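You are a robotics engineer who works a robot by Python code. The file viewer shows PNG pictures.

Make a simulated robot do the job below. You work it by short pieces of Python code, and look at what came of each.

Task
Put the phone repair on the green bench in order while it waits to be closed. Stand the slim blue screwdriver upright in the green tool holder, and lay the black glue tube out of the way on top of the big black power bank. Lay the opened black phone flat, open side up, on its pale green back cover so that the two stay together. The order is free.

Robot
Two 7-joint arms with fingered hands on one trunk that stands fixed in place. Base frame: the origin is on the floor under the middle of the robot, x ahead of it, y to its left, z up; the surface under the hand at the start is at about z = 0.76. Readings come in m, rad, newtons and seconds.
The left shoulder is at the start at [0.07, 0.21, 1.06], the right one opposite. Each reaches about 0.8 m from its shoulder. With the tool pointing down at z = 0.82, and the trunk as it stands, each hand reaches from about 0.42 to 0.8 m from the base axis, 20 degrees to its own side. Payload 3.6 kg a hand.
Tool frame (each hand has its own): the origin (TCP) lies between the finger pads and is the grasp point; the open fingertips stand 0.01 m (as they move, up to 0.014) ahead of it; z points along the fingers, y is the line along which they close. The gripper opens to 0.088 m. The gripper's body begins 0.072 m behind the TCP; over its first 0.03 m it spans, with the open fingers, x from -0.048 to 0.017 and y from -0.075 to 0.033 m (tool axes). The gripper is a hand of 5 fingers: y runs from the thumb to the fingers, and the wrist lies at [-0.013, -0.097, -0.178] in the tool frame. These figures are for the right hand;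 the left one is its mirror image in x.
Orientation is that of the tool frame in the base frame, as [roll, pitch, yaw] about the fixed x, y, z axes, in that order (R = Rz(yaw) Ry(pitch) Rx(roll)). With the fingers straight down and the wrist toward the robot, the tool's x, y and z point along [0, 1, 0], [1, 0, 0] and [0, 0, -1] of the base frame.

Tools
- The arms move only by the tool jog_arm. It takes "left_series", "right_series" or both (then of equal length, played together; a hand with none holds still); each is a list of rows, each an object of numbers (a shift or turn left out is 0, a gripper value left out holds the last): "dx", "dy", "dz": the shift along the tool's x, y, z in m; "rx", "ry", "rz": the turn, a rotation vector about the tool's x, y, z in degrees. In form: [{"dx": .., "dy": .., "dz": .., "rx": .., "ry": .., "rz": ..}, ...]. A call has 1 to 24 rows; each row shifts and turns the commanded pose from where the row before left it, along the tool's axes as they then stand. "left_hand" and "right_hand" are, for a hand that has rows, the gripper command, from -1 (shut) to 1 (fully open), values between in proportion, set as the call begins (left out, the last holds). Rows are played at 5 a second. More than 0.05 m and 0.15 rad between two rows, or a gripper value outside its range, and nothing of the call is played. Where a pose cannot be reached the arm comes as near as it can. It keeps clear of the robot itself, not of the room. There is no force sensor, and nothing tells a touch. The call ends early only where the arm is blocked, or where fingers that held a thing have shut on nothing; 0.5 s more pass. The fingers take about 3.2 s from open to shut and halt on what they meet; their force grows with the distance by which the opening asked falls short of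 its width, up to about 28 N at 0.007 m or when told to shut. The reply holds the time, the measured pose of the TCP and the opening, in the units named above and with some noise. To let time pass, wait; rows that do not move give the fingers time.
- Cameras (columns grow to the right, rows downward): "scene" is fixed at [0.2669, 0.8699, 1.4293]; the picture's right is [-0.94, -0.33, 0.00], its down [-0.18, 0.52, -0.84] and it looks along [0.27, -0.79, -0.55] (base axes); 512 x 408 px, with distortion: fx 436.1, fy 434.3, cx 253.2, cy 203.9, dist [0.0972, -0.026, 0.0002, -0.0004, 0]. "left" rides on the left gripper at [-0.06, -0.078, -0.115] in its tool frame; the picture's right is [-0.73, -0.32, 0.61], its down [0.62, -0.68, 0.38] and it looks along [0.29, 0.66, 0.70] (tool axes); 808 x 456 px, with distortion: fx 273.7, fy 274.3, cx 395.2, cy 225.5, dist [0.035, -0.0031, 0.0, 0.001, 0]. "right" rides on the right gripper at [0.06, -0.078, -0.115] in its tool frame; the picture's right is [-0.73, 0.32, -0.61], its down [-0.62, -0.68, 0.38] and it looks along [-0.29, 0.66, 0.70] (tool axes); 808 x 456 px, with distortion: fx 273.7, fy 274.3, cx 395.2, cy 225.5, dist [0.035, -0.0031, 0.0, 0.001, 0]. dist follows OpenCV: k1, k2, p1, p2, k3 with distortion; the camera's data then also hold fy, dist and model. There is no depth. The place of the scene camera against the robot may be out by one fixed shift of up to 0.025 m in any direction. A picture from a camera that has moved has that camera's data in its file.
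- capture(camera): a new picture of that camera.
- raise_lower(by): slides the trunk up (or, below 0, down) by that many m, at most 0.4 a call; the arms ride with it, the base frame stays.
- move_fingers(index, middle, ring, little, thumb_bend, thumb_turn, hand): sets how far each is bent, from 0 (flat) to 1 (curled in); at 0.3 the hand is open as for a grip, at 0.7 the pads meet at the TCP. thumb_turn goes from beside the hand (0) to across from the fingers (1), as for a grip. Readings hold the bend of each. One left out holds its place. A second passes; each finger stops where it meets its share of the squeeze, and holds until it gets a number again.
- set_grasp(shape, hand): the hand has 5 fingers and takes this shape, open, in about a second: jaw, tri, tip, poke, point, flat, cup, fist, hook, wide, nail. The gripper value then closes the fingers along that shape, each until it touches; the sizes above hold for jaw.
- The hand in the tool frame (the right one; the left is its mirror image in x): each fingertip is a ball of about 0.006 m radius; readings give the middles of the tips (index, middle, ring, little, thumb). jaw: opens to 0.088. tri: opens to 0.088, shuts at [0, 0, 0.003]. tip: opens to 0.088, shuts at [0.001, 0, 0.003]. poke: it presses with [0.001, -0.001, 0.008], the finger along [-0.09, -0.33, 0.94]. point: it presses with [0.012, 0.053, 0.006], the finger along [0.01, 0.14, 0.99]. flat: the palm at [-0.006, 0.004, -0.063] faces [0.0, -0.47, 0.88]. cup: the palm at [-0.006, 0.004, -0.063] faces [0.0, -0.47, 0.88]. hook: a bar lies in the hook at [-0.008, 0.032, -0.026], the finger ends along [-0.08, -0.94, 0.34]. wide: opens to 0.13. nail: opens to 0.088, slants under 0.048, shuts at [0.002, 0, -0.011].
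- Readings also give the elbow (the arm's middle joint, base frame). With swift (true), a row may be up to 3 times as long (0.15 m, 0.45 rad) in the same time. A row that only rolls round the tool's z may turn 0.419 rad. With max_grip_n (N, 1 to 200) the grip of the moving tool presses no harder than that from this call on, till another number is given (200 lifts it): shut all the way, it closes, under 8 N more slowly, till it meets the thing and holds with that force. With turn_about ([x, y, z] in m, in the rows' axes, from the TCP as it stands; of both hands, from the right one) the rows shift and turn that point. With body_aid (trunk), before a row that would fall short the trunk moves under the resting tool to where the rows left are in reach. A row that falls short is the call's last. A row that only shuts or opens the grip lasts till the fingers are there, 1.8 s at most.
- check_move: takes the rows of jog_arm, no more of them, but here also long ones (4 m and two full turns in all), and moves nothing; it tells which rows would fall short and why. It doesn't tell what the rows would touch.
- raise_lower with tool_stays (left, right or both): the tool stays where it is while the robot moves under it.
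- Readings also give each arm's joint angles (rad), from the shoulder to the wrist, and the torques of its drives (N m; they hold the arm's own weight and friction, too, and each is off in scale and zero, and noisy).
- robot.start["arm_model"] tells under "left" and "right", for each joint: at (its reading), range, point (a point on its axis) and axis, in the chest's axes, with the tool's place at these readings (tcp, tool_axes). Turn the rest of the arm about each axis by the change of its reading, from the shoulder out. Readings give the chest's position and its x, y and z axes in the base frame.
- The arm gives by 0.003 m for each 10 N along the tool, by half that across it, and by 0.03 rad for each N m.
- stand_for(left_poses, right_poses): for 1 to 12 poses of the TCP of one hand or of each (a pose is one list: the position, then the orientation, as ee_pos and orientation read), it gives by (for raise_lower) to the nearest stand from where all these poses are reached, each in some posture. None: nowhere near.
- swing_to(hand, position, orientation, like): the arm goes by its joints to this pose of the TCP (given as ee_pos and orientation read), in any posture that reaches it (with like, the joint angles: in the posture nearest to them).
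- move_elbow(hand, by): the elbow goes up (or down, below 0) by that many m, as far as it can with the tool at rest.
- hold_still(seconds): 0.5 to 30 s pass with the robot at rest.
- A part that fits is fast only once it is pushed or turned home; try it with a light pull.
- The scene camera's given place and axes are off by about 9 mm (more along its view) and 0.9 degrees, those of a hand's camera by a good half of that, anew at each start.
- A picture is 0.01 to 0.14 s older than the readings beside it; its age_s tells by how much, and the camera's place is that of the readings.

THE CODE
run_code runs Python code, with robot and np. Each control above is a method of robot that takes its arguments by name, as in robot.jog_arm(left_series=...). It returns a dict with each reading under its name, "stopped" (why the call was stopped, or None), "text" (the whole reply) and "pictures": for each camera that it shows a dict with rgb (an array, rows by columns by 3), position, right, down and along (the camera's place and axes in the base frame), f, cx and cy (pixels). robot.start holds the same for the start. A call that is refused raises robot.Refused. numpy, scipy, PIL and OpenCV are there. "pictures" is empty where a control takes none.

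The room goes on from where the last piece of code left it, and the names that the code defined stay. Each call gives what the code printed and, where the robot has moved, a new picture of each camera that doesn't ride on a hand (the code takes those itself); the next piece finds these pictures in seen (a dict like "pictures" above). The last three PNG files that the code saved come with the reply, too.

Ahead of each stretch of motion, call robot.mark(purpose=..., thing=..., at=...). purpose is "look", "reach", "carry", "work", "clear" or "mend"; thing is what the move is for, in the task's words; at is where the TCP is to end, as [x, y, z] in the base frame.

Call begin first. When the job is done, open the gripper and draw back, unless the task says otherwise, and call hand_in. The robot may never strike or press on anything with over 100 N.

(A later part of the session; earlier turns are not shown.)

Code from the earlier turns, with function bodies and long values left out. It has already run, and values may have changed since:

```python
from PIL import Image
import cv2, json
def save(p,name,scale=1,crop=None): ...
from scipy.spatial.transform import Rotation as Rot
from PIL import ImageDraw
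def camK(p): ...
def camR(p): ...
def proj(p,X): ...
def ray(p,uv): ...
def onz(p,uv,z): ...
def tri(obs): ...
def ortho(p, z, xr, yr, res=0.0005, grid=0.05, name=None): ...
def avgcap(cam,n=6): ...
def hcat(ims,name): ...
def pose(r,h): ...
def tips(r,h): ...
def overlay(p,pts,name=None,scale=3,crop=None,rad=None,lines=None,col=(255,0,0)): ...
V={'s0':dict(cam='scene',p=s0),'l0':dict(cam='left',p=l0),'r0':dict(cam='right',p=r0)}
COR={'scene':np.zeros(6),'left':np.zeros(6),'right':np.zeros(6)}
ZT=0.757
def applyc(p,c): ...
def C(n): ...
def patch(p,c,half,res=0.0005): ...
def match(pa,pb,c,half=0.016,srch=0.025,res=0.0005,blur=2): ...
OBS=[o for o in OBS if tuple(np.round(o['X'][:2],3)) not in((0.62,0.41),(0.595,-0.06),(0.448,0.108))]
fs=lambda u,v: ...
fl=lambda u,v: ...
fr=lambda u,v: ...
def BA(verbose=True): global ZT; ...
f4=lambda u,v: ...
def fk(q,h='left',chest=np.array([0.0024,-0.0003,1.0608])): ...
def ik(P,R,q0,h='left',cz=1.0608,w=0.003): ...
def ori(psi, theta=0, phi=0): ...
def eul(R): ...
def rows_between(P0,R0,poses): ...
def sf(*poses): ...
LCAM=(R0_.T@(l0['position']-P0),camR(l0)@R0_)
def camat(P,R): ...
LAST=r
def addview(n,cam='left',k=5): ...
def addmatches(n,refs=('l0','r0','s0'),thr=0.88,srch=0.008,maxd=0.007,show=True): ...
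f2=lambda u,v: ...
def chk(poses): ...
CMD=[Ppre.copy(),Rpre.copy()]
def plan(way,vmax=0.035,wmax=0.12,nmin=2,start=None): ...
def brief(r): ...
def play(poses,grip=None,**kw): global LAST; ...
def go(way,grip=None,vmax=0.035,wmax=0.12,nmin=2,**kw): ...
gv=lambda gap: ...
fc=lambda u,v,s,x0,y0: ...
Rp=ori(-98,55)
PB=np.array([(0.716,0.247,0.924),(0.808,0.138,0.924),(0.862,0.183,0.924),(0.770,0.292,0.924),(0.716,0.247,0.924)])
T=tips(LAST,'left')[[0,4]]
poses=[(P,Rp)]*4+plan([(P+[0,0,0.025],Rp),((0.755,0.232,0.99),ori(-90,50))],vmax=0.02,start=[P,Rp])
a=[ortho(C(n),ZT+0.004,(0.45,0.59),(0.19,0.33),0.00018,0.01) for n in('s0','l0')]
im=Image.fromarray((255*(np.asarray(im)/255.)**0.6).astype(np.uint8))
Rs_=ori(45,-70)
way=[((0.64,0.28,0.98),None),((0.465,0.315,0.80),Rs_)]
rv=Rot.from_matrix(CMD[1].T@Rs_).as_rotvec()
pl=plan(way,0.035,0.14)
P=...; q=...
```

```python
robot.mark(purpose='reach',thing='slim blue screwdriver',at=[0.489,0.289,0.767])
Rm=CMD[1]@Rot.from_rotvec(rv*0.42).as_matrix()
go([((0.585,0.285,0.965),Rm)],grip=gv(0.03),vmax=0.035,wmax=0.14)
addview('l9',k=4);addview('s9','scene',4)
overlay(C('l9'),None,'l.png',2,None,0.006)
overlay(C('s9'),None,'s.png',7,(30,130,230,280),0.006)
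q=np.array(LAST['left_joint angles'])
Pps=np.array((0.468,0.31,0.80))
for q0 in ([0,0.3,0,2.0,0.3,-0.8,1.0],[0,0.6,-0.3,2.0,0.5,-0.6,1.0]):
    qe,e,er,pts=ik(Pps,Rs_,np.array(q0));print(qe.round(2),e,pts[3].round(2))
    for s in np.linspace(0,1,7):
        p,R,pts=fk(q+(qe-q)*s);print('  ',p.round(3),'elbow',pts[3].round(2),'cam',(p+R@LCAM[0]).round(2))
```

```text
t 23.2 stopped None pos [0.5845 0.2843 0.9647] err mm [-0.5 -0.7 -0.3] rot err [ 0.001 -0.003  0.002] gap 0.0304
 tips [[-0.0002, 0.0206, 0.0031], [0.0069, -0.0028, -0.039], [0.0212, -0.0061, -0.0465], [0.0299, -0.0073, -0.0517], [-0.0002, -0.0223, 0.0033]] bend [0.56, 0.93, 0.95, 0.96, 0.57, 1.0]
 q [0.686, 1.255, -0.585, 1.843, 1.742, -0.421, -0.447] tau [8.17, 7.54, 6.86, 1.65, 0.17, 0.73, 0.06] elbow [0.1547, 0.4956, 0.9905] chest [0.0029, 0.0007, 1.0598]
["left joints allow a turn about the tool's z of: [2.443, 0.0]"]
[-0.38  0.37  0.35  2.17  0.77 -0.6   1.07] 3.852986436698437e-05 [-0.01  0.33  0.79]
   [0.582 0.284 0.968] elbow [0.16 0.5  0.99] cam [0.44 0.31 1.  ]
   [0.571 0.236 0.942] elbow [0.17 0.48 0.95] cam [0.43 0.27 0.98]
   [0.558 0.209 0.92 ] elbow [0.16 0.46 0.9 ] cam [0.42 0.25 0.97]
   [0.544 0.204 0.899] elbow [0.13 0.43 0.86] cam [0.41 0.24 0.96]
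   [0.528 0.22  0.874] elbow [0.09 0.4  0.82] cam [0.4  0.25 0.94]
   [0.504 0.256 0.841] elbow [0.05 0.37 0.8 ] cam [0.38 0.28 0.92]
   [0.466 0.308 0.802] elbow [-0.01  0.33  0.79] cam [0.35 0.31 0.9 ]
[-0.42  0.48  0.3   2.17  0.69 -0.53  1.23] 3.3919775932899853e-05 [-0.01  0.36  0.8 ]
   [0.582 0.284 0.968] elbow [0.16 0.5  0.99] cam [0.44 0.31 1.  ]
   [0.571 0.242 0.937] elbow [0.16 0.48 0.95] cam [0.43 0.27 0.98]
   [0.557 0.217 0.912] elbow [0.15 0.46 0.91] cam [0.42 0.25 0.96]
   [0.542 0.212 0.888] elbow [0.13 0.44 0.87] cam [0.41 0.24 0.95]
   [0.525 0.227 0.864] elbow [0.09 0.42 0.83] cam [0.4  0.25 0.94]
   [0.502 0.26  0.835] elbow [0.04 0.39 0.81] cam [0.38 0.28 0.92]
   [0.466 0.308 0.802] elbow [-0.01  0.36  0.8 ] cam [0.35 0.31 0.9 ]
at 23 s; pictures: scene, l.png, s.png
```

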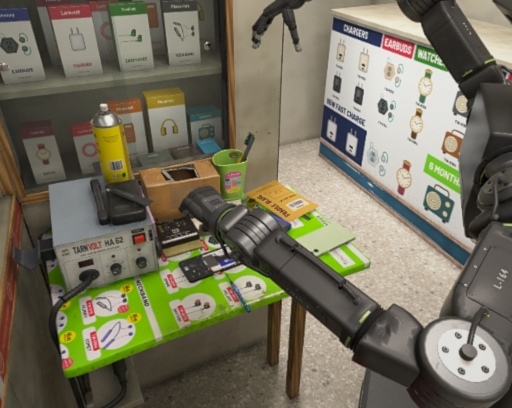

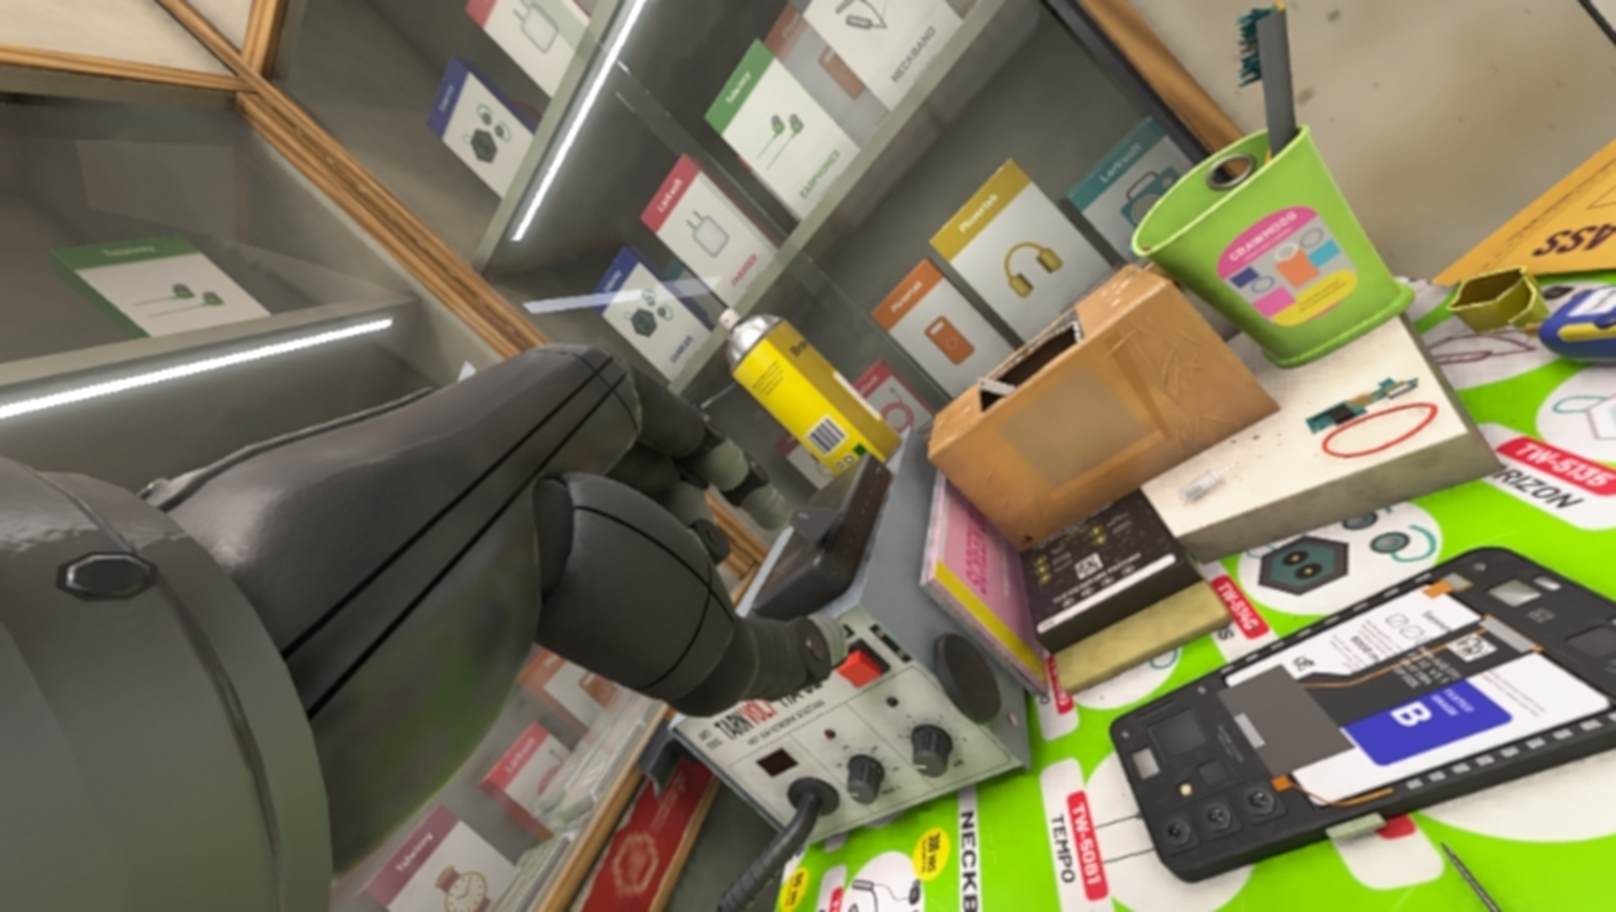

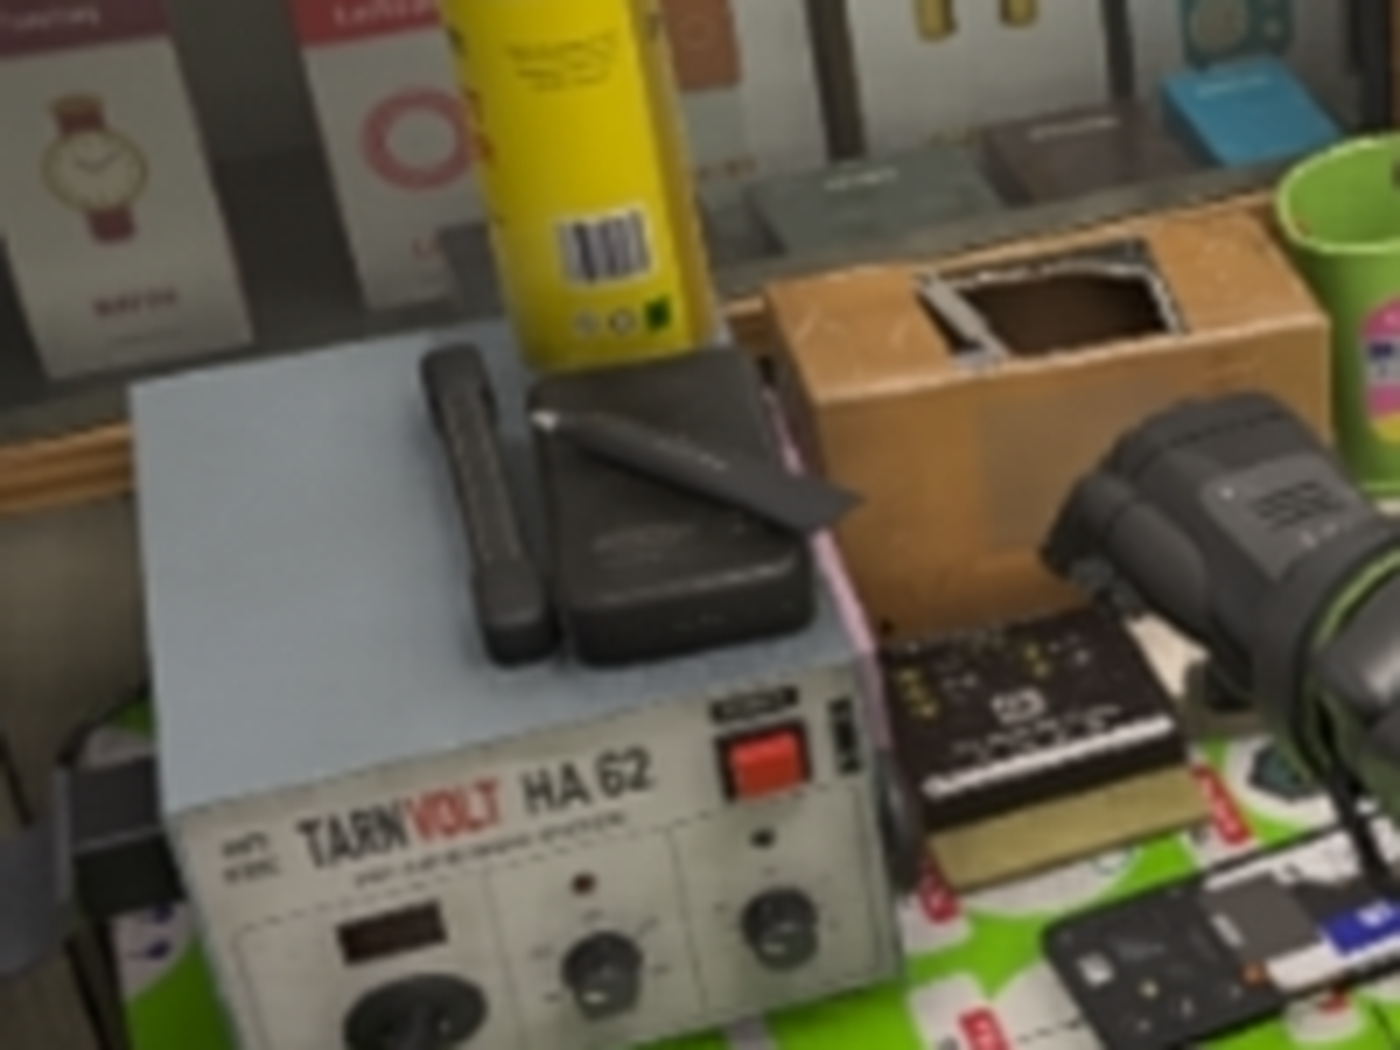

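```python
addmatches('l9',refs=('l0',),thr=0.93)
for o in OBS:
    if o.get('name')=='boxFR': o['obs']['l9']=f2(1171,277)
    if o.get('name')=='boxFRb': o['obs']['l9']=f2(1279,408)
    if o.get('name')=='slabFR': o['obs']['l9']=f2(1473,428)
    if o.get('name')=='boxFL': o['obs']['l9']=f2(928,458)
BA()
q=np.array(LAST['left_joint angles'])
Pps=np.array((0.475,0.303,0.805))
for q0 in ([0,0.4,0,2.1,0.7,-0.6,1.0],[-0.4,0.7,0.2,2.1,0.6,-0.4,1.4],[-0.3,1.0,0,2.1,0.,-0.4,2.],[0,1.3,-0.5,2.1,-0.5,-0.6,2.6],[0.1,1.3,-0.7,2.17,2.4,0.6,0.2],[0,0.9,-0.3,2.17,2.8,0.6,-0.8]):
    qe,e,er,pts=ik(Pps,Rs_,np.array(q0))
    path=np.array([fk(q+(qe-q)*s)[0] for s in np.linspace(0,1,11)]);d=path[-1]-path[0];d/=np.linalg.norm(d)
    print(qe.round(2),round(e,4),'elbow',pts[3].round(2),'dev',np.linalg.norm(np.cross(path-path[0],d),axis=1).max().round(3),path[5].round(3),path[9].round(3))
```

```text
([0.63, 0.1], [1.2, 0.4], 0.99)
([0.6, 0.09], [1.5, -0.1], 0.97)
([0.67, 0.27], [0.9, 0.5], 0.95)
([0.65, 0.13], [1.6, -0.0], 0.96)
([0.75, 0.32], [0.9, 0.9], 0.95)
([0.72, 0.3], [1.1, 0.6], 0.95)
([0.71, 0.21], [0.8, 0.8], 0.97)
scene [-10.    2.3  -7.5  -3.1   5.2  -0.9] +- [3.2 2.6 1.6 2.6 3.1 1.9]
left [ 0.2 -3.8 -2.3  0.5  7.6 -1.1] +- [0.9 0.9 0.8 2.4 1.6 1.8]
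right [-0.8  0.7  4.8  8.9 -2.6 -8.5] +- [1.8 1.7 1.9 2.9 3.8 2.7]
ZT 0.7598 +- 0.0011 pt sd [0.0009 0.0009]
l0 35 rms 0.38 [-0.2  0.  -0.1  0.1 -0.6 -0.1]
l1 14 rms 0.17 [ 0.2 -0.1  0.1  0.   0.7  0. ]
l2 5 rms 0.07 [-0.2  0.1  0.  -0.4 -0.2 -0.2]
l5 7 rms 0.08 [-0.1  0.1  0.2 -0.3 -0.5  0. ]
l6 3 rms 0.23 [ 0.2 -0.1 -0.2  0.   0.1 -0.1]
l9 11 rms 0.28 [ 0.2 -0.  -0.1  0.5  1.   0.3]
r0 17 rms 0.23 [-0.   0.   0.1  0.6 -0.2 -0.5]
s0 34 rms 0.57 [0.]
[-0.34  0.36  0.33  2.18  0.73 -0.64  1.09] 0.0 elbow [0.   0.33 0.78] dev 0.09 [0.545 0.2   0.902] [0.497 0.269 0.831]
[-0.41  0.58  0.23  2.18  0.54 -0.49  1.45] 0.0 elbow [-0.    0.38  0.82] dev 0.075 [0.542 0.219 0.88 ] [0.493 0.274 0.822]
[-0.48  0.85  0.11  2.18  0.07 -0.4   2.12] 0.0 elbow [0.01 0.44 0.87] dev 0.052 [0.541 0.251 0.857] [0.49  0.285 0.812]
[-0.49  1.17 -0.07  2.18 -0.49 -0.47  2.9 ] 0.0001 elbow [0.04 0.49 0.94] dev 0.039 [0.536 0.295 0.831] [0.489 0.303 0.804]
[ 0.01  1.47 -0.74  2.18  2.39  0.67  0.26] 0.0 elbow [0.09 0.51 1.01] dev 0.033 [0.536 0.258 0.896] [0.489 0.288 0.827]
[-0.5   1.05  0.01  2.18  2.84  0.42 -0.52] 0.0001 elbow [0.03 0.48 0.91] dev 0.05 [0.538 0.242 0.916] [0.493 0.286 0.835]
at 23 s; pictures: none, as the robot has not moved
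```

```python
qe,e,er,pts=ik(Pps,Rs_,np.array([-0.4,0.62,0.2,2.18,0.5,-0.47,1.5]))
LAST=robot.swing_to(hand='left',position=Pps.tolist(),orientation=eul(Rs_),like=qe.tolist())
CMD[0],CMD[1]=Pps.copy(),Rs_.copy();brief(LAST)
addview('l10',k=5);addview('s10','scene',4)
addmatches('l10',refs=('l0',),thr=0.93);BA()
T=tips(LAST,'left')[[0,4]];print(T)
overlay(C('l10'),T,'l.png',2,None,0.006,lines=[[(0.480,0.298,0.764),(0.566,0.211,0.764)]])
overlay(C('s10'),T,'s.png',7,(170,230,370,380),0.006)
```

```text
t 25.9 stopped None pos [0.4742 0.3029 0.8062] err mm [-0.8 -0.1  1.2] rot err [-0.002 -0.004 -0.003] gap 0.0304
 tips [[-0.0002, 0.0206, 0.0031], [0.0069, -0.0028, -0.039], [0.0212, -0.0061, -0.0465], [0.0299, -0.0073, -0.0517], [-0.0002, -0.0223, 0.0033]] bend [0.56, 0.93, 0.95, 0.96, 0.57, 1.0]
 q [-0.422, 0.614, 0.216, 2.173, 0.496, -0.464, 1.522] tau [3.04, 5.45, 3.63, 5.08, -0.17, 0.63, 0.01] elbow [-0.0063, 0.3937, 0.8247] chest [0.0022, 0.0004, 1.0609]
([0.63, 0.1], [-3.4, 5.1], 0.97)
([0.67, 0.27], [-2.9, 3.0], 0.98)
([0.49, 0.22], [-2.0, 3.4], 0.99)
([0.58, 0.31], [-2.3, 2.4], 0.98)
([0.61, 0.35], [-2.1, 2.0], 0.98)
([0.69, 0.38], [-1.9, 2.7], 0.98)
([0.72, 0.37], [-2.1, 2.3], 0.99)
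([0.75, 0.32], [-2.2, 2.9], 0.98)
([0.76, 0.37], [-1.8, 2.9], 0.96)
([0.79, 0.39], [-0.9, 2.9], 0.95)
([0.7, 0.33], [-2.2, 2.4], 0.97)
([0.72, 0.3], [-2.1, 2.6], 0.98)
([0.81, 0.43], [-1.5, 2.7], 0.97)
([0.71, 0.21], [-3.5, 3.7], 0.94)
scene [-8.7  2.4 -8.3 -3.8  4.  -1.9] +- [3.1 2.6 1.5 2.5 2.9 1.6]
left [ 1.4 -3.8 -2.7 -1.9  7.  -1.5] +- [0.5 0.5 0.8 1.3 1.3 1.5]
right [-0.9  1.   5.3  9.4 -3.6 -9.2] +- [1.7 1.5 1.9 2.8 3.7 2.5]
ZT 0.7588 +- 0.0006 pt sd [0.0008 0.0006]
l0 35 rms 0.39 [-0.4 -0.  -0.1  0.6 -1.5  0. ]
l1 14 rms 0.14 [ 0.2 -0.   0.3 -0.   0.6  0.2]
l10 14 rms 0.09 [ 0.4  0.2 -0.  -1.   0.6 -1.4]
l2 5 rms 0.08 [-0.1  0.1  0.  -0.4  0.2 -0.2]
l5 7 rms 0.07 [ 0.   0.   0.1 -0.2 -0.1  0.1]
l6 3 rms 0.18 [ 0.1 -0.3 -0.1  0.3  0.1 -0.2]
l9 11 rms 0.26 [-0.1  0.  -0.2  0.6  0.5  1.3]
r0 17 rms 0.23 [-0.   0.   0.1  0.6 -0.2 -0.6]
s0 34 rms 0.58 [0.]
[[0.49091292 0.31530934 0.80536544]
 [0.46062563 0.28492653 0.80524574]]
at 26 s; pictures: scene, l.png, s.png
```

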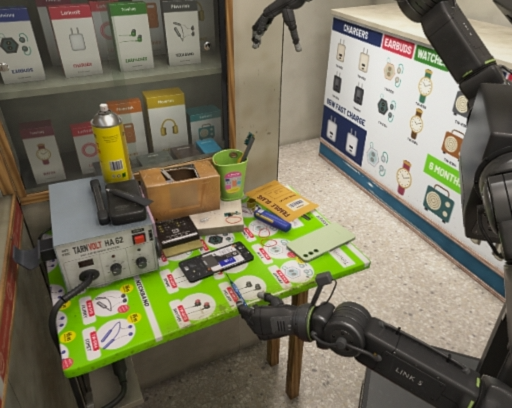

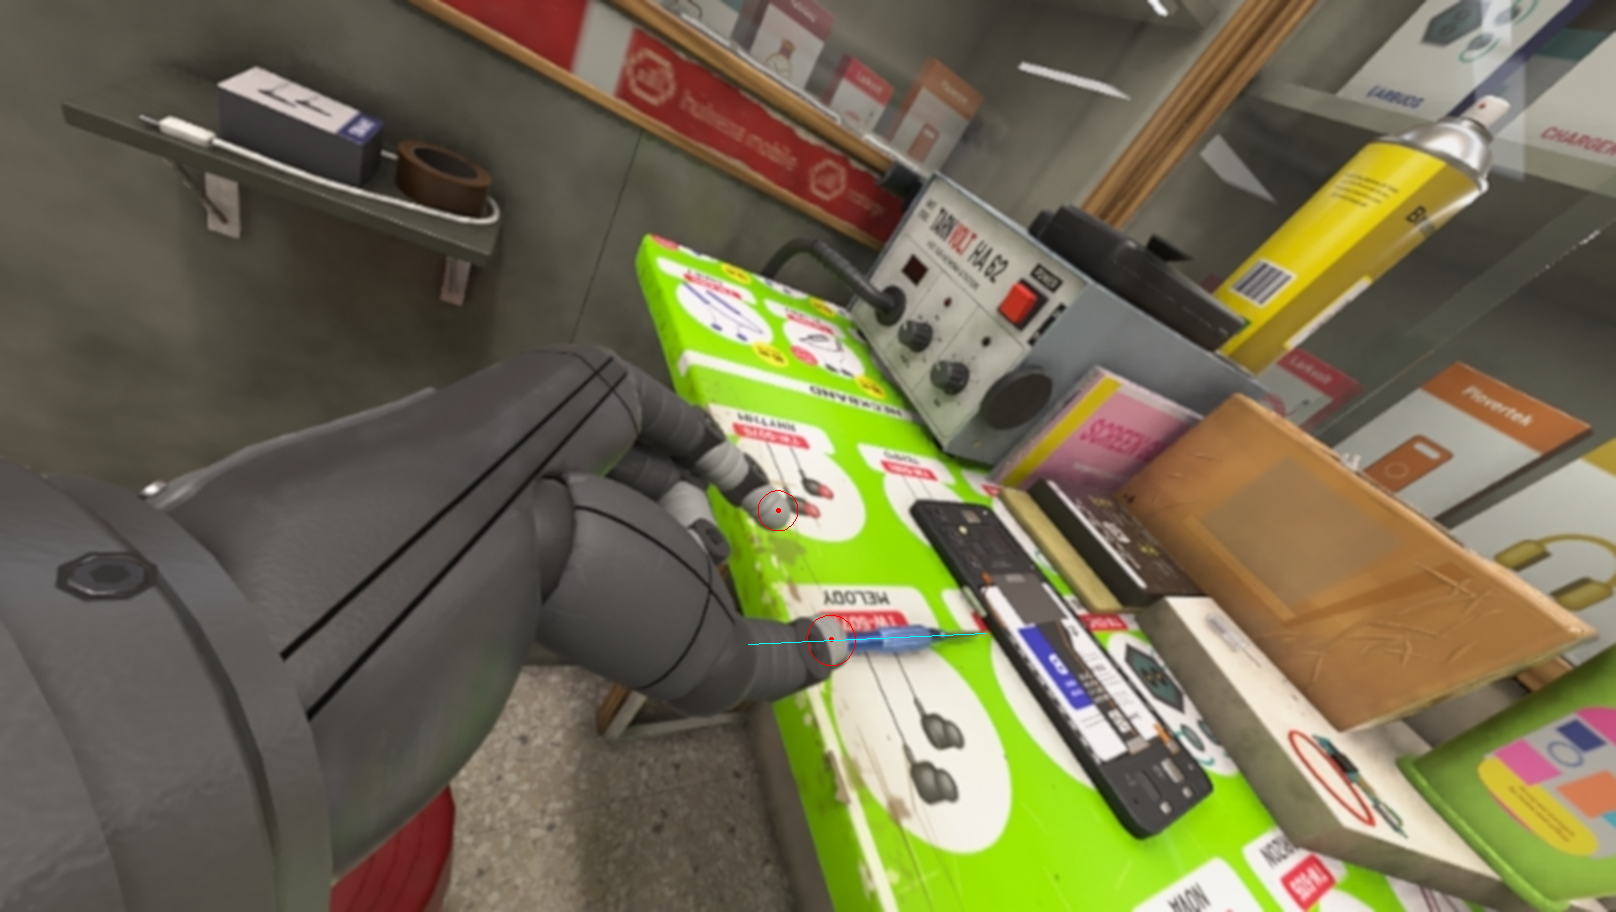

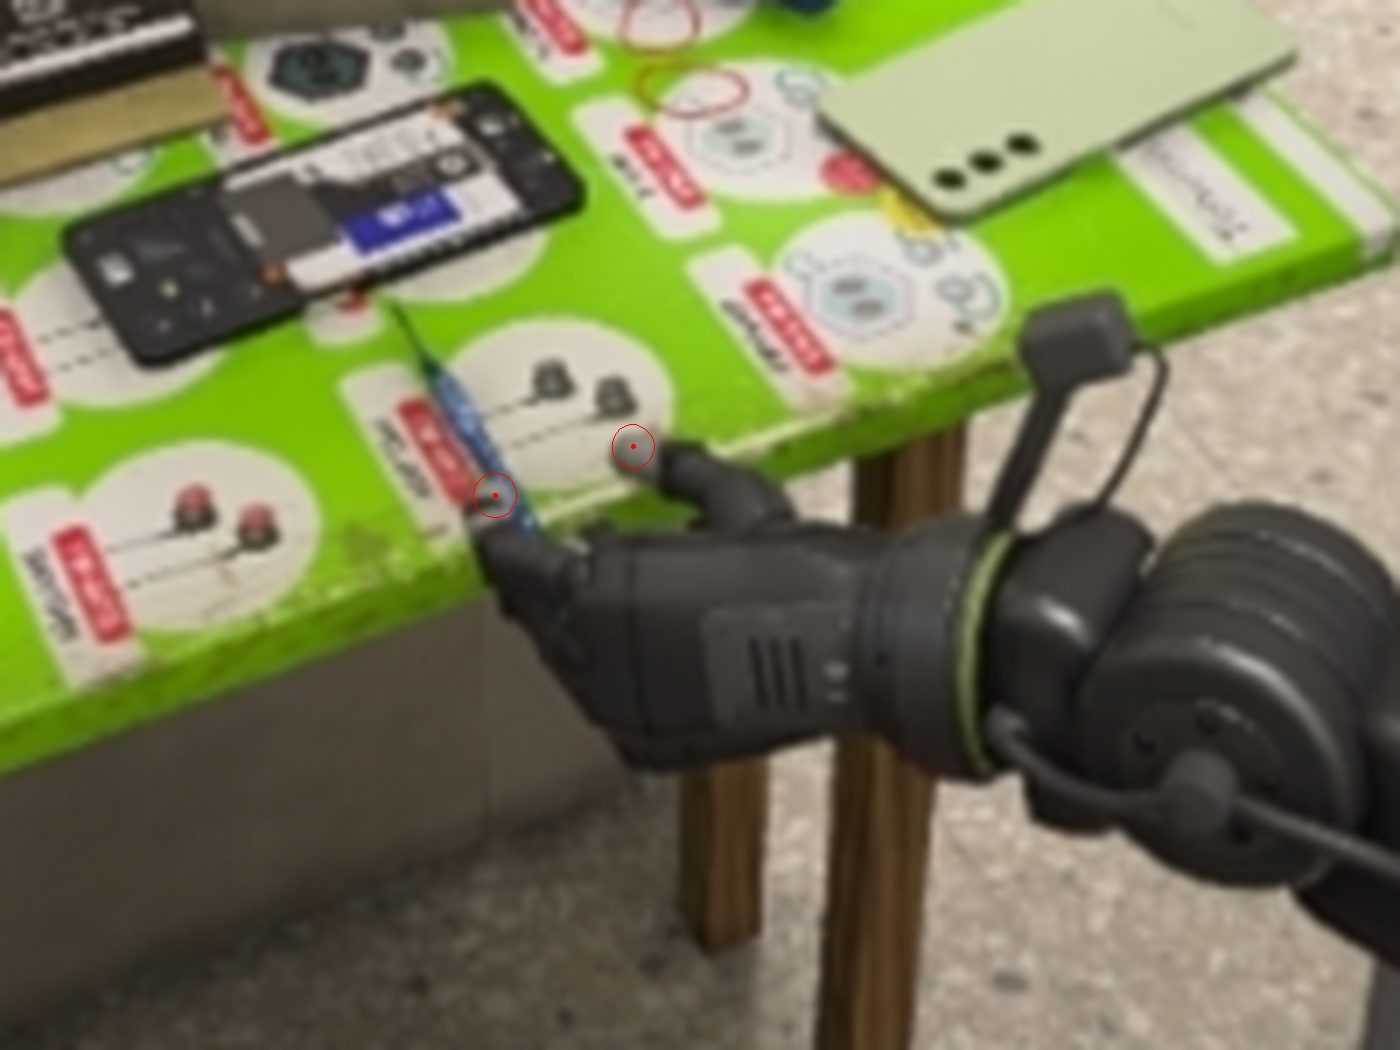

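```python
def ortho2(p,o,head,ar,br,res=0.0002,grid=0.01):
    # right = +a (heading), up = +b (left of heading)
    a=np.array([np.cos(np.radians(head)),np.sin(np.radians(head)),0]);b=np.array([-a[1],a[0],0])
    As=np.arange(ar[0],ar[1],res);Bs=np.arange(br[1],br[0],-res);A,B=np.meshgrid(As,Bs)
    X=np.asarray(o)+A.reshape(-1,1)*a+B.reshape(-1,1)*b
    uv=proj(p,X).reshape(A.shape+(2,)).astype(np.float32)
    I=Image.fromarray(cv2.remap(np.asarray(p['rgb']).astype(np.uint8),uv[...,0],uv[...,1],cv2.INTER_CUBIC))
    D=ImageDraw.Draw(I,'RGBA')
    for x in np.arange(np.ceil(ar[0]/grid)*grid,ar[1],grid):
        c=(x-ar[0])/res;D.line([(c,0),(c,I.height)],fill=(0,255,255,70) if abs(x)>1e-6 else (255,0,0,160));D.text((c+2,2),'%d'%round(x*1000),fill=(255,0,0))
    for y in np.arange(np.ceil(br[0]/grid)*grid,br[1],grid):
        r=(br[1]-y)/res;D.line([(0,r),(I.width,r)],fill=(0,255,255,70) if abs(y)>1e-6 else (255,0,0,160));D.text((2,r),'%d'%round(y*1000),fill=(255,0,0))
    return I
def vcat(ims,name):
    W=max(i.width for i in ims);H=sum(i.height for i in ims)
    I=Image.new('RGB',(W,H));y=0
    for i in ims: I.paste(i,(0,y));y+=i.height
    I.save(name)
E=np.array([0.481,0.297,ZT+0.0042])
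vcat([ortho2(C(n),E,-45.3,(-0.015,0.14),(-0.016,0.016),0.0001) for n in('s0','l0','l10','l9')],'a.png')
for n in('s0','l0','l10','l9'): print(n,C(n)['position'].round(3))
print(tri([(C('l9'),f2(1443,843)),(C('l10'),f2(978,634)),(C('l0'),fl(781,930)),(C('s10'),fc(387,298,7,170,230))]))
```

```text
s0 [0.272 0.881 1.432]
l0 [0.366 0.291 1.277]
l10 [0.356 0.312 0.904]
l9 [0.435 0.308 0.997]
(array([0.56607526, 0.21159633, 0.76311244]), [0.0006, 0.002, 0.0005, 0.0026])
at 26 s; pictures: a.png
```

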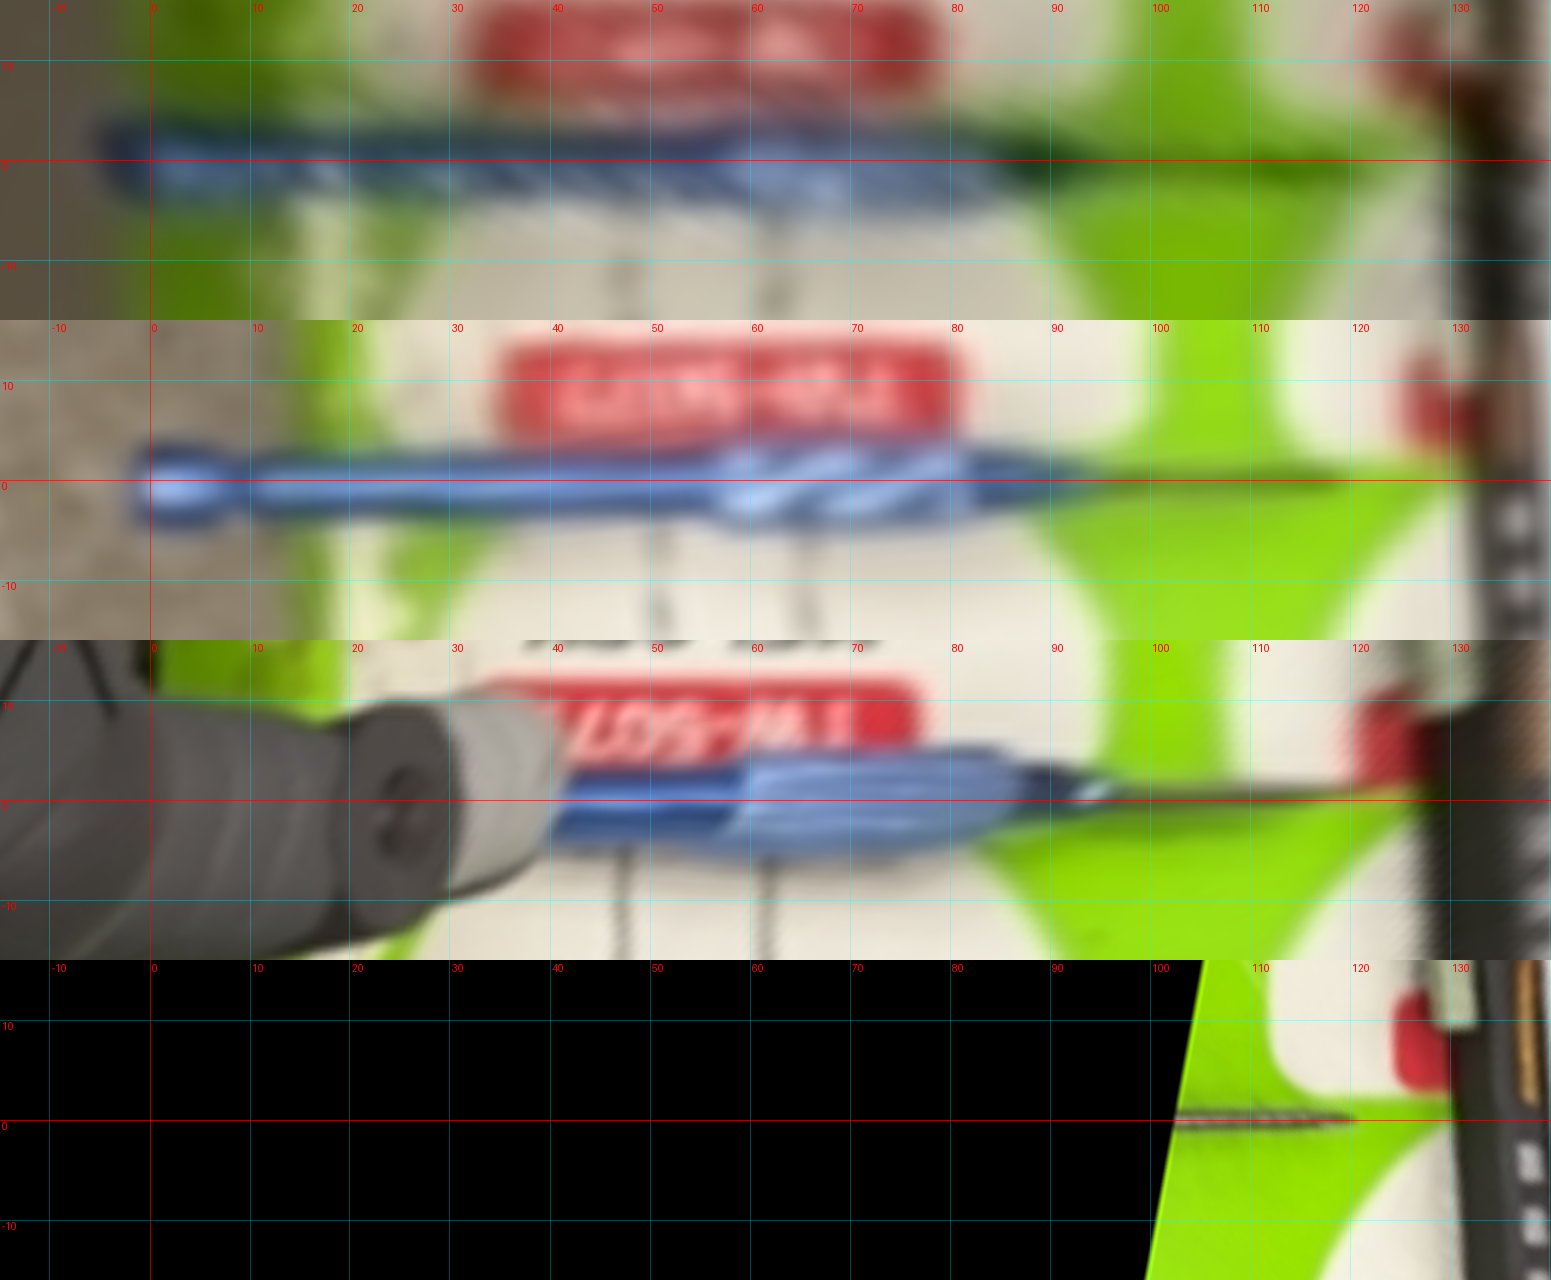

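```python
a_=np.array([np.cos(np.radians(-45.3)),np.sin(np.radians(-45.3)),0]);b_=np.array([-a_[1],a_[0],0])
pin=E+0.012*a_-0.0005*b_;pin[2]=0.7633
Ps=pin-Rs_@np.array([-0.0002,-0.0006,0.003]);print(Ps)
go([(Ps+[0,0,0.012]-0.003*a_,Rs_),(Ps,Rs_)],vmax=0.012,grip=gv(0.026))
addview('l11',k=5);addview('s11','scene',4)
addmatches('l11',refs=('l10',),thr=0.93)
T=tips(LAST,'left')[[0,4]];print(T,(T.mean(0)-E)@a_,(T.mean(0)-E)@b_)
overlay(C('l11'),T,'l.png',7,(330,200,530,360),0.006,lines=[[E,E+0.12*a_]])
overlay(C('s11'),T,'s.png',10,(200,260,320,350),0.006)
```

```text
[0.48746784 0.29058473 0.76413812]
t 27.7 stopped None pos [0.4868 0.29   0.7652] err mm [-0.7 -0.6  1.1] rot err [ 0.001 -0.003 -0.002] gap 0.0283
 tips [[0.0001, 0.0191, 0.0036], [0.0069, -0.0028, -0.039], [0.0212, -0.0061, -0.0465], [0.0304, -0.0071, -0.0522], [-0.0001, -0.0189, 0.0023]] bend [0.58, 0.93, 0.95, 0.96, 0.58, 1.0]
 q [-0.363, 0.548, 0.117, 2.053, 0.445, -0.38, 1.47] tau [2.87, 5.1, 3.27, 4.88, -0.04, 0.8, -0.01] elbow [0.0057, 0.3735, 0.8045] chest [0.0023, 0.0003, 1.0609]
["left joints allow a turn about the tool's z of: [5.585, -3.142]"]
([0.67, 0.27], [2.9, 0.4], 0.99)
([0.49, 0.22], [0.9, -0.1], 1.0)
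([0.58, 0.31], [1.8, 0.4], 0.98)
([0.61, 0.35], [2.1, 0.9], 0.98)
([0.69, 0.38], [3.5, 1.4], 0.99)
([0.72, 0.37], [4.0, 1.4], 1.0)
([0.75, 0.32], [4.6, 1.1], 0.99)
([0.76, 0.37], [5.2, 1.6], 0.98)
([0.79, 0.39], [5.8, 1.8], 0.94)
([0.7, 0.33], [3.5, 1.0], 0.99)
([0.72, 0.3], [4.1, 0.7], 0.99)
([0.81, 0.43], [6.3, 2.7], 0.99)
[[0.50270006 0.30110636 0.76392847]
 [0.47495941 0.27510823 0.76446122]] 0.011828326527978075 -0.0006897069284047356
at 28 s; pictures: scene, l.png, s.png
```

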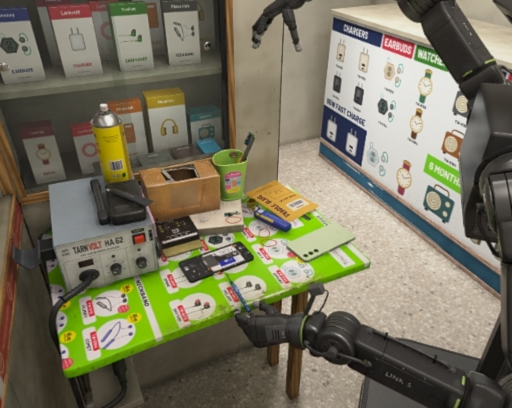

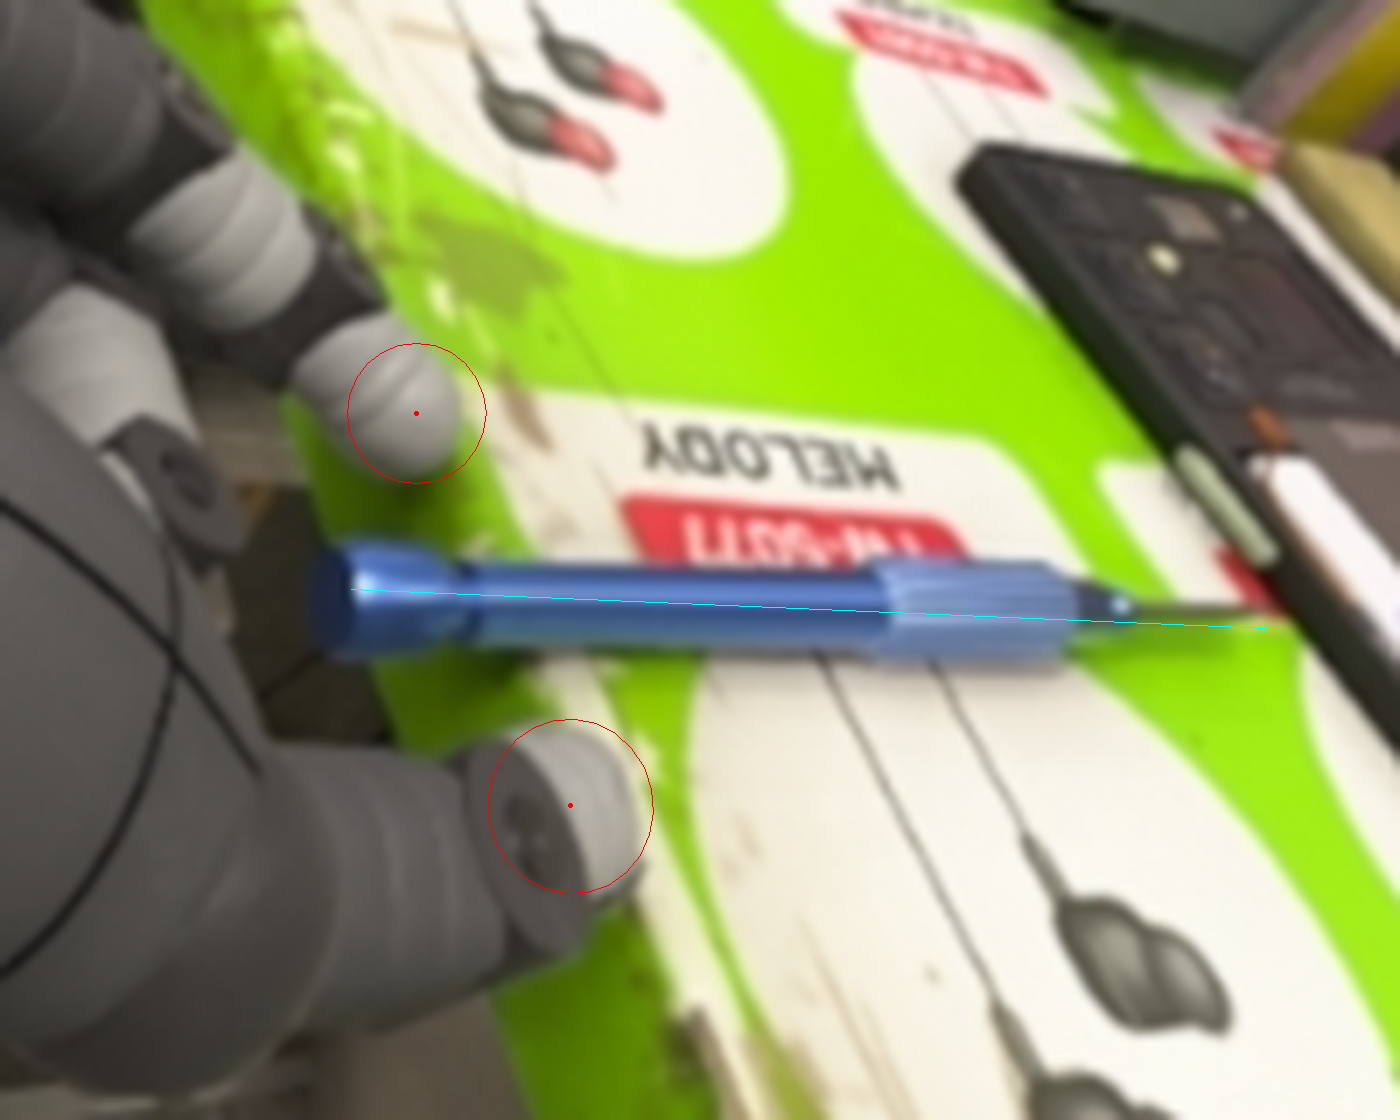

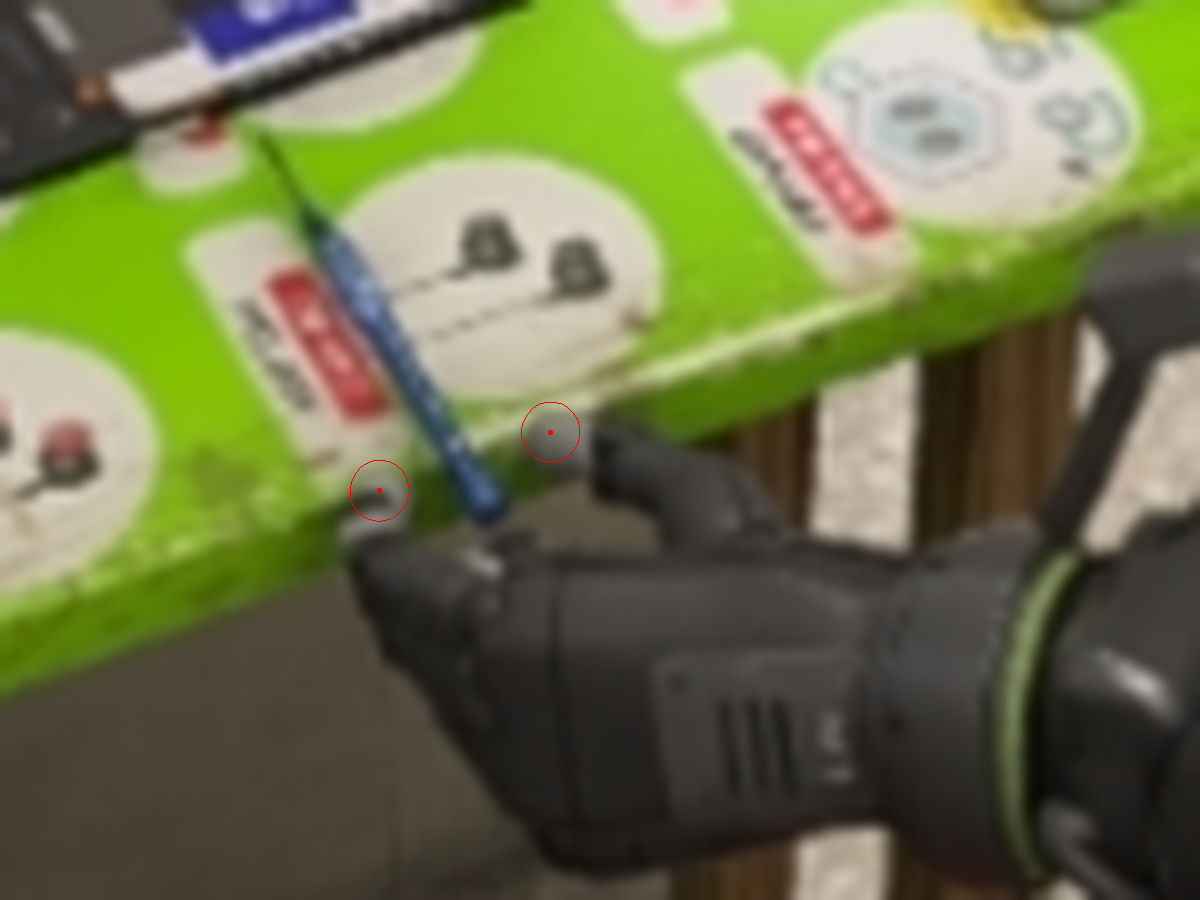

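```python
BA()
vcat([ortho2(C(n),E,-45.3,(-0.015,0.14),(-0.016,0.016),0.0001) for n in('s11','l0','l11')],'a.png')
p=C('l11');print((p['position']-E)@b_,p['position'][2]-E[2],ZT,E)
# visual tip centres on the planes of their tool y
P,R=pose(LAST,'left')
pv=applyc(V['l11']['p'],COR['left'])
for uv,i in((fc(398,415,7,330,200),0),(fc(562,806,7,330,200),4)):
    o,d=ray(p,uv);yb=(tips(LAST,'left')[i]-E)@b_
    X=o+d*(yb-(o-E)@b_)/(d@b_);print(((X-E)@a_).round(4),round(yb,4),X[2].round(4))
```

```text
scene [-8.5  2.2 -8.1 -3.9  3.9 -2.3] +- [3.  2.6 1.5 2.5 2.9 1.6]
left [ 1.3 -3.9 -2.8 -2.9  6.9 -1.5] +- [0.4 0.4 0.8 1.1 1.1 1.4]
right [-1.   0.8  5.3  9.6 -4.  -9.5] +- [1.7 1.5 1.9 2.8 3.7 2.5]
ZT 0.759 +- 0.0005 pt sd [0.0008 0.0006]
l0 35 rms 0.39 [-0.4 -0.1 -0.   1.  -1.5 -0. ]
l1 14 rms 0.15 [ 0.2 -0.   0.2  0.1  0.7  0.3]
l10 14 rms 0.08 [ 0.4  0.  -0.1 -0.1  0.6 -1.4]
l11 12 rms 0.11 [-0.   0.2  0.1 -1.5 -0.2 -0.2]
l2 5 rms 0.09 [-0.1  0.1 -0.  -0.5  0.3 -0.2]
l5 7 rms 0.08 [ 0.   0.   0.1 -0.3 -0.   0.1]
l6 3 rms 0.18 [ 0.2 -0.3 -0.1  0.3  0.2 -0.2]
l9 11 rms 0.26 [-0.2 -0.  -0.2  0.9  0.4  1.4]
r0 17 rms 0.23 [-0.   0.   0.1  0.6 -0.2 -0.6]
s0 34 rms 0.58 [0.]
-0.07843867689843036 0.10045674234513413 0.7589980886562423 [0.481      0.297      0.76295121]
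0.0109 0.0183 0.7627
0.011 -0.0197 0.7635
at 28 s; pictures: a.png
```

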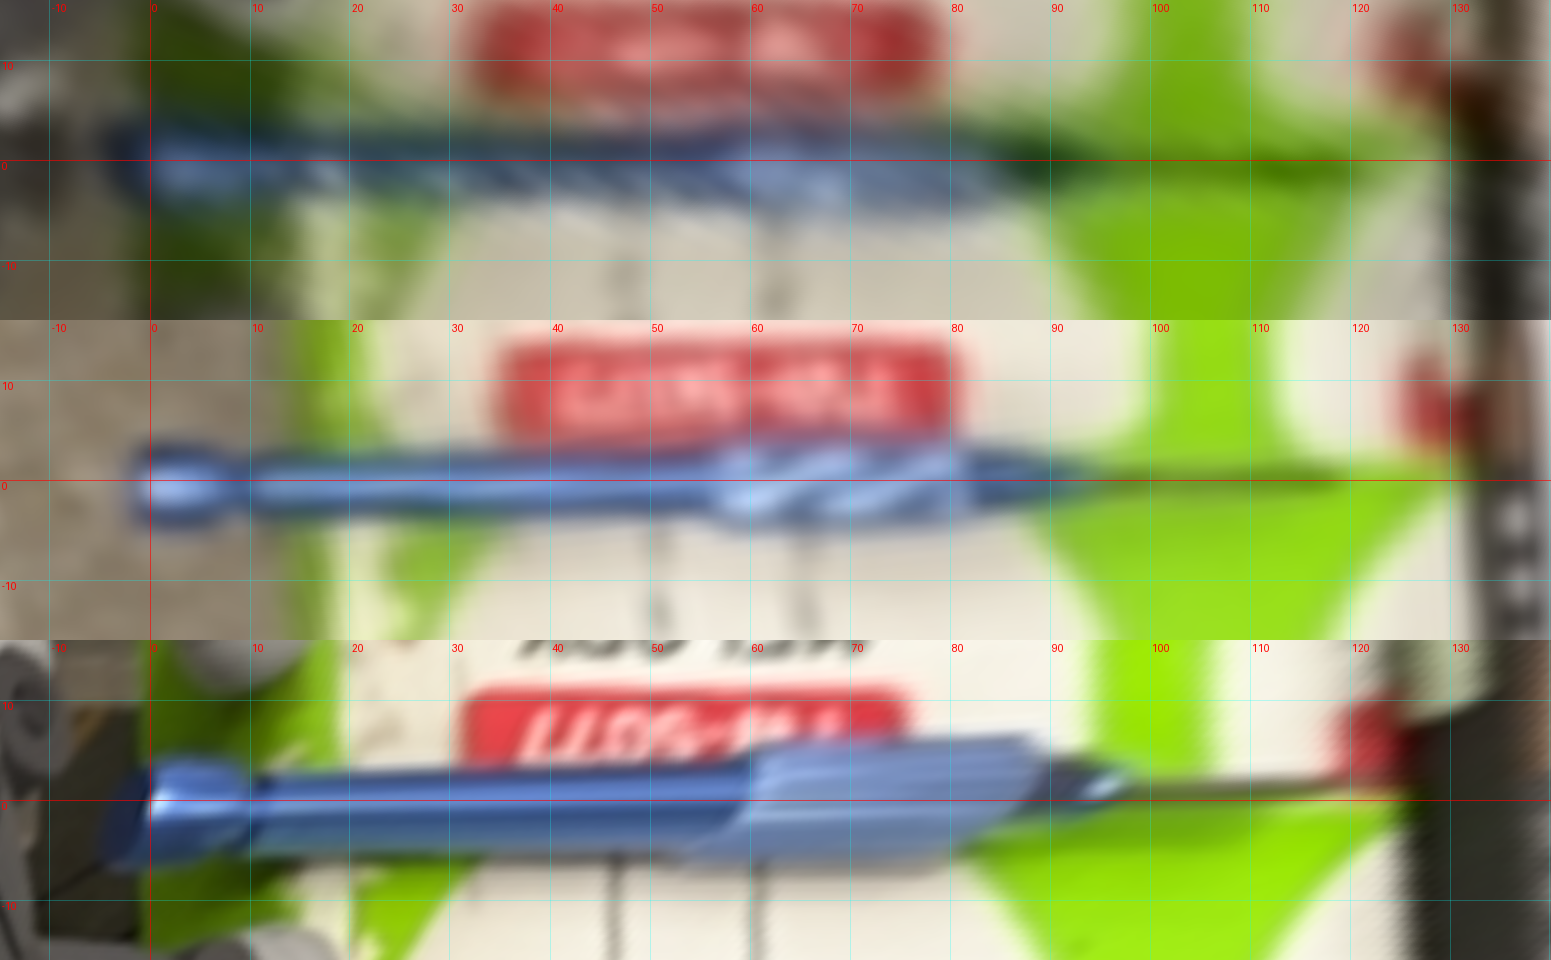

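```python
P=CMD[0]+[0,0,-0.0011]+0.0005*a_
play([(P,CMD[1])]*4,grip=-1,max_grip_n=10)
addview('l12',k=4);addview('s12','scene',3)
T=tips(LAST,'left')[[0,4]];print(T,(T.mean(0)-E)@a_,(T.mean(0)-E)@b_)
overlay(C('l12'),T,'l.png',7,(330,200,530,360),0.006,lines=[[E,E+0.12*a_]])
overlay(C('s12'),T,'s.png',10,(200,260,320,350),0.006)
```

```text
t 29.0 stopped None pos [0.4867 0.2899 0.7631] err mm [-1.1 -0.3  0.1] rot err [ 0.    -0.005 -0.001] gap 0.0044
 tips [[-0.0008, 0.0088, 0.0044], [0.0069, -0.0028, -0.039], [0.0212, -0.0061, -0.0465], [0.0304, -0.0071, -0.0522], [-0.0005, -0.0082, 0.0034]] bend [0.66, 0.93, 0.95, 0.96, 0.69, 1.0]
 q [-0.361, 0.545, 0.115, 2.051, 0.442, -0.38, 1.468] tau [2.53, 5.56, 3.31, 5.13, -0.04, 0.81, 0.04] elbow [0.0061, 0.3732, 0.8044] chest [0.0022, 0.0003, 1.0609]
["left joints allow a turn about the tool's z of: [5.585, -3.142]"]
[[0.49604738 0.29299366 0.76239596]
 [0.48327483 0.28172637 0.76238584]] 0.012944273231570044 -0.0006244036674394953
at 29 s; pictures: scene, l.png, s.png
```

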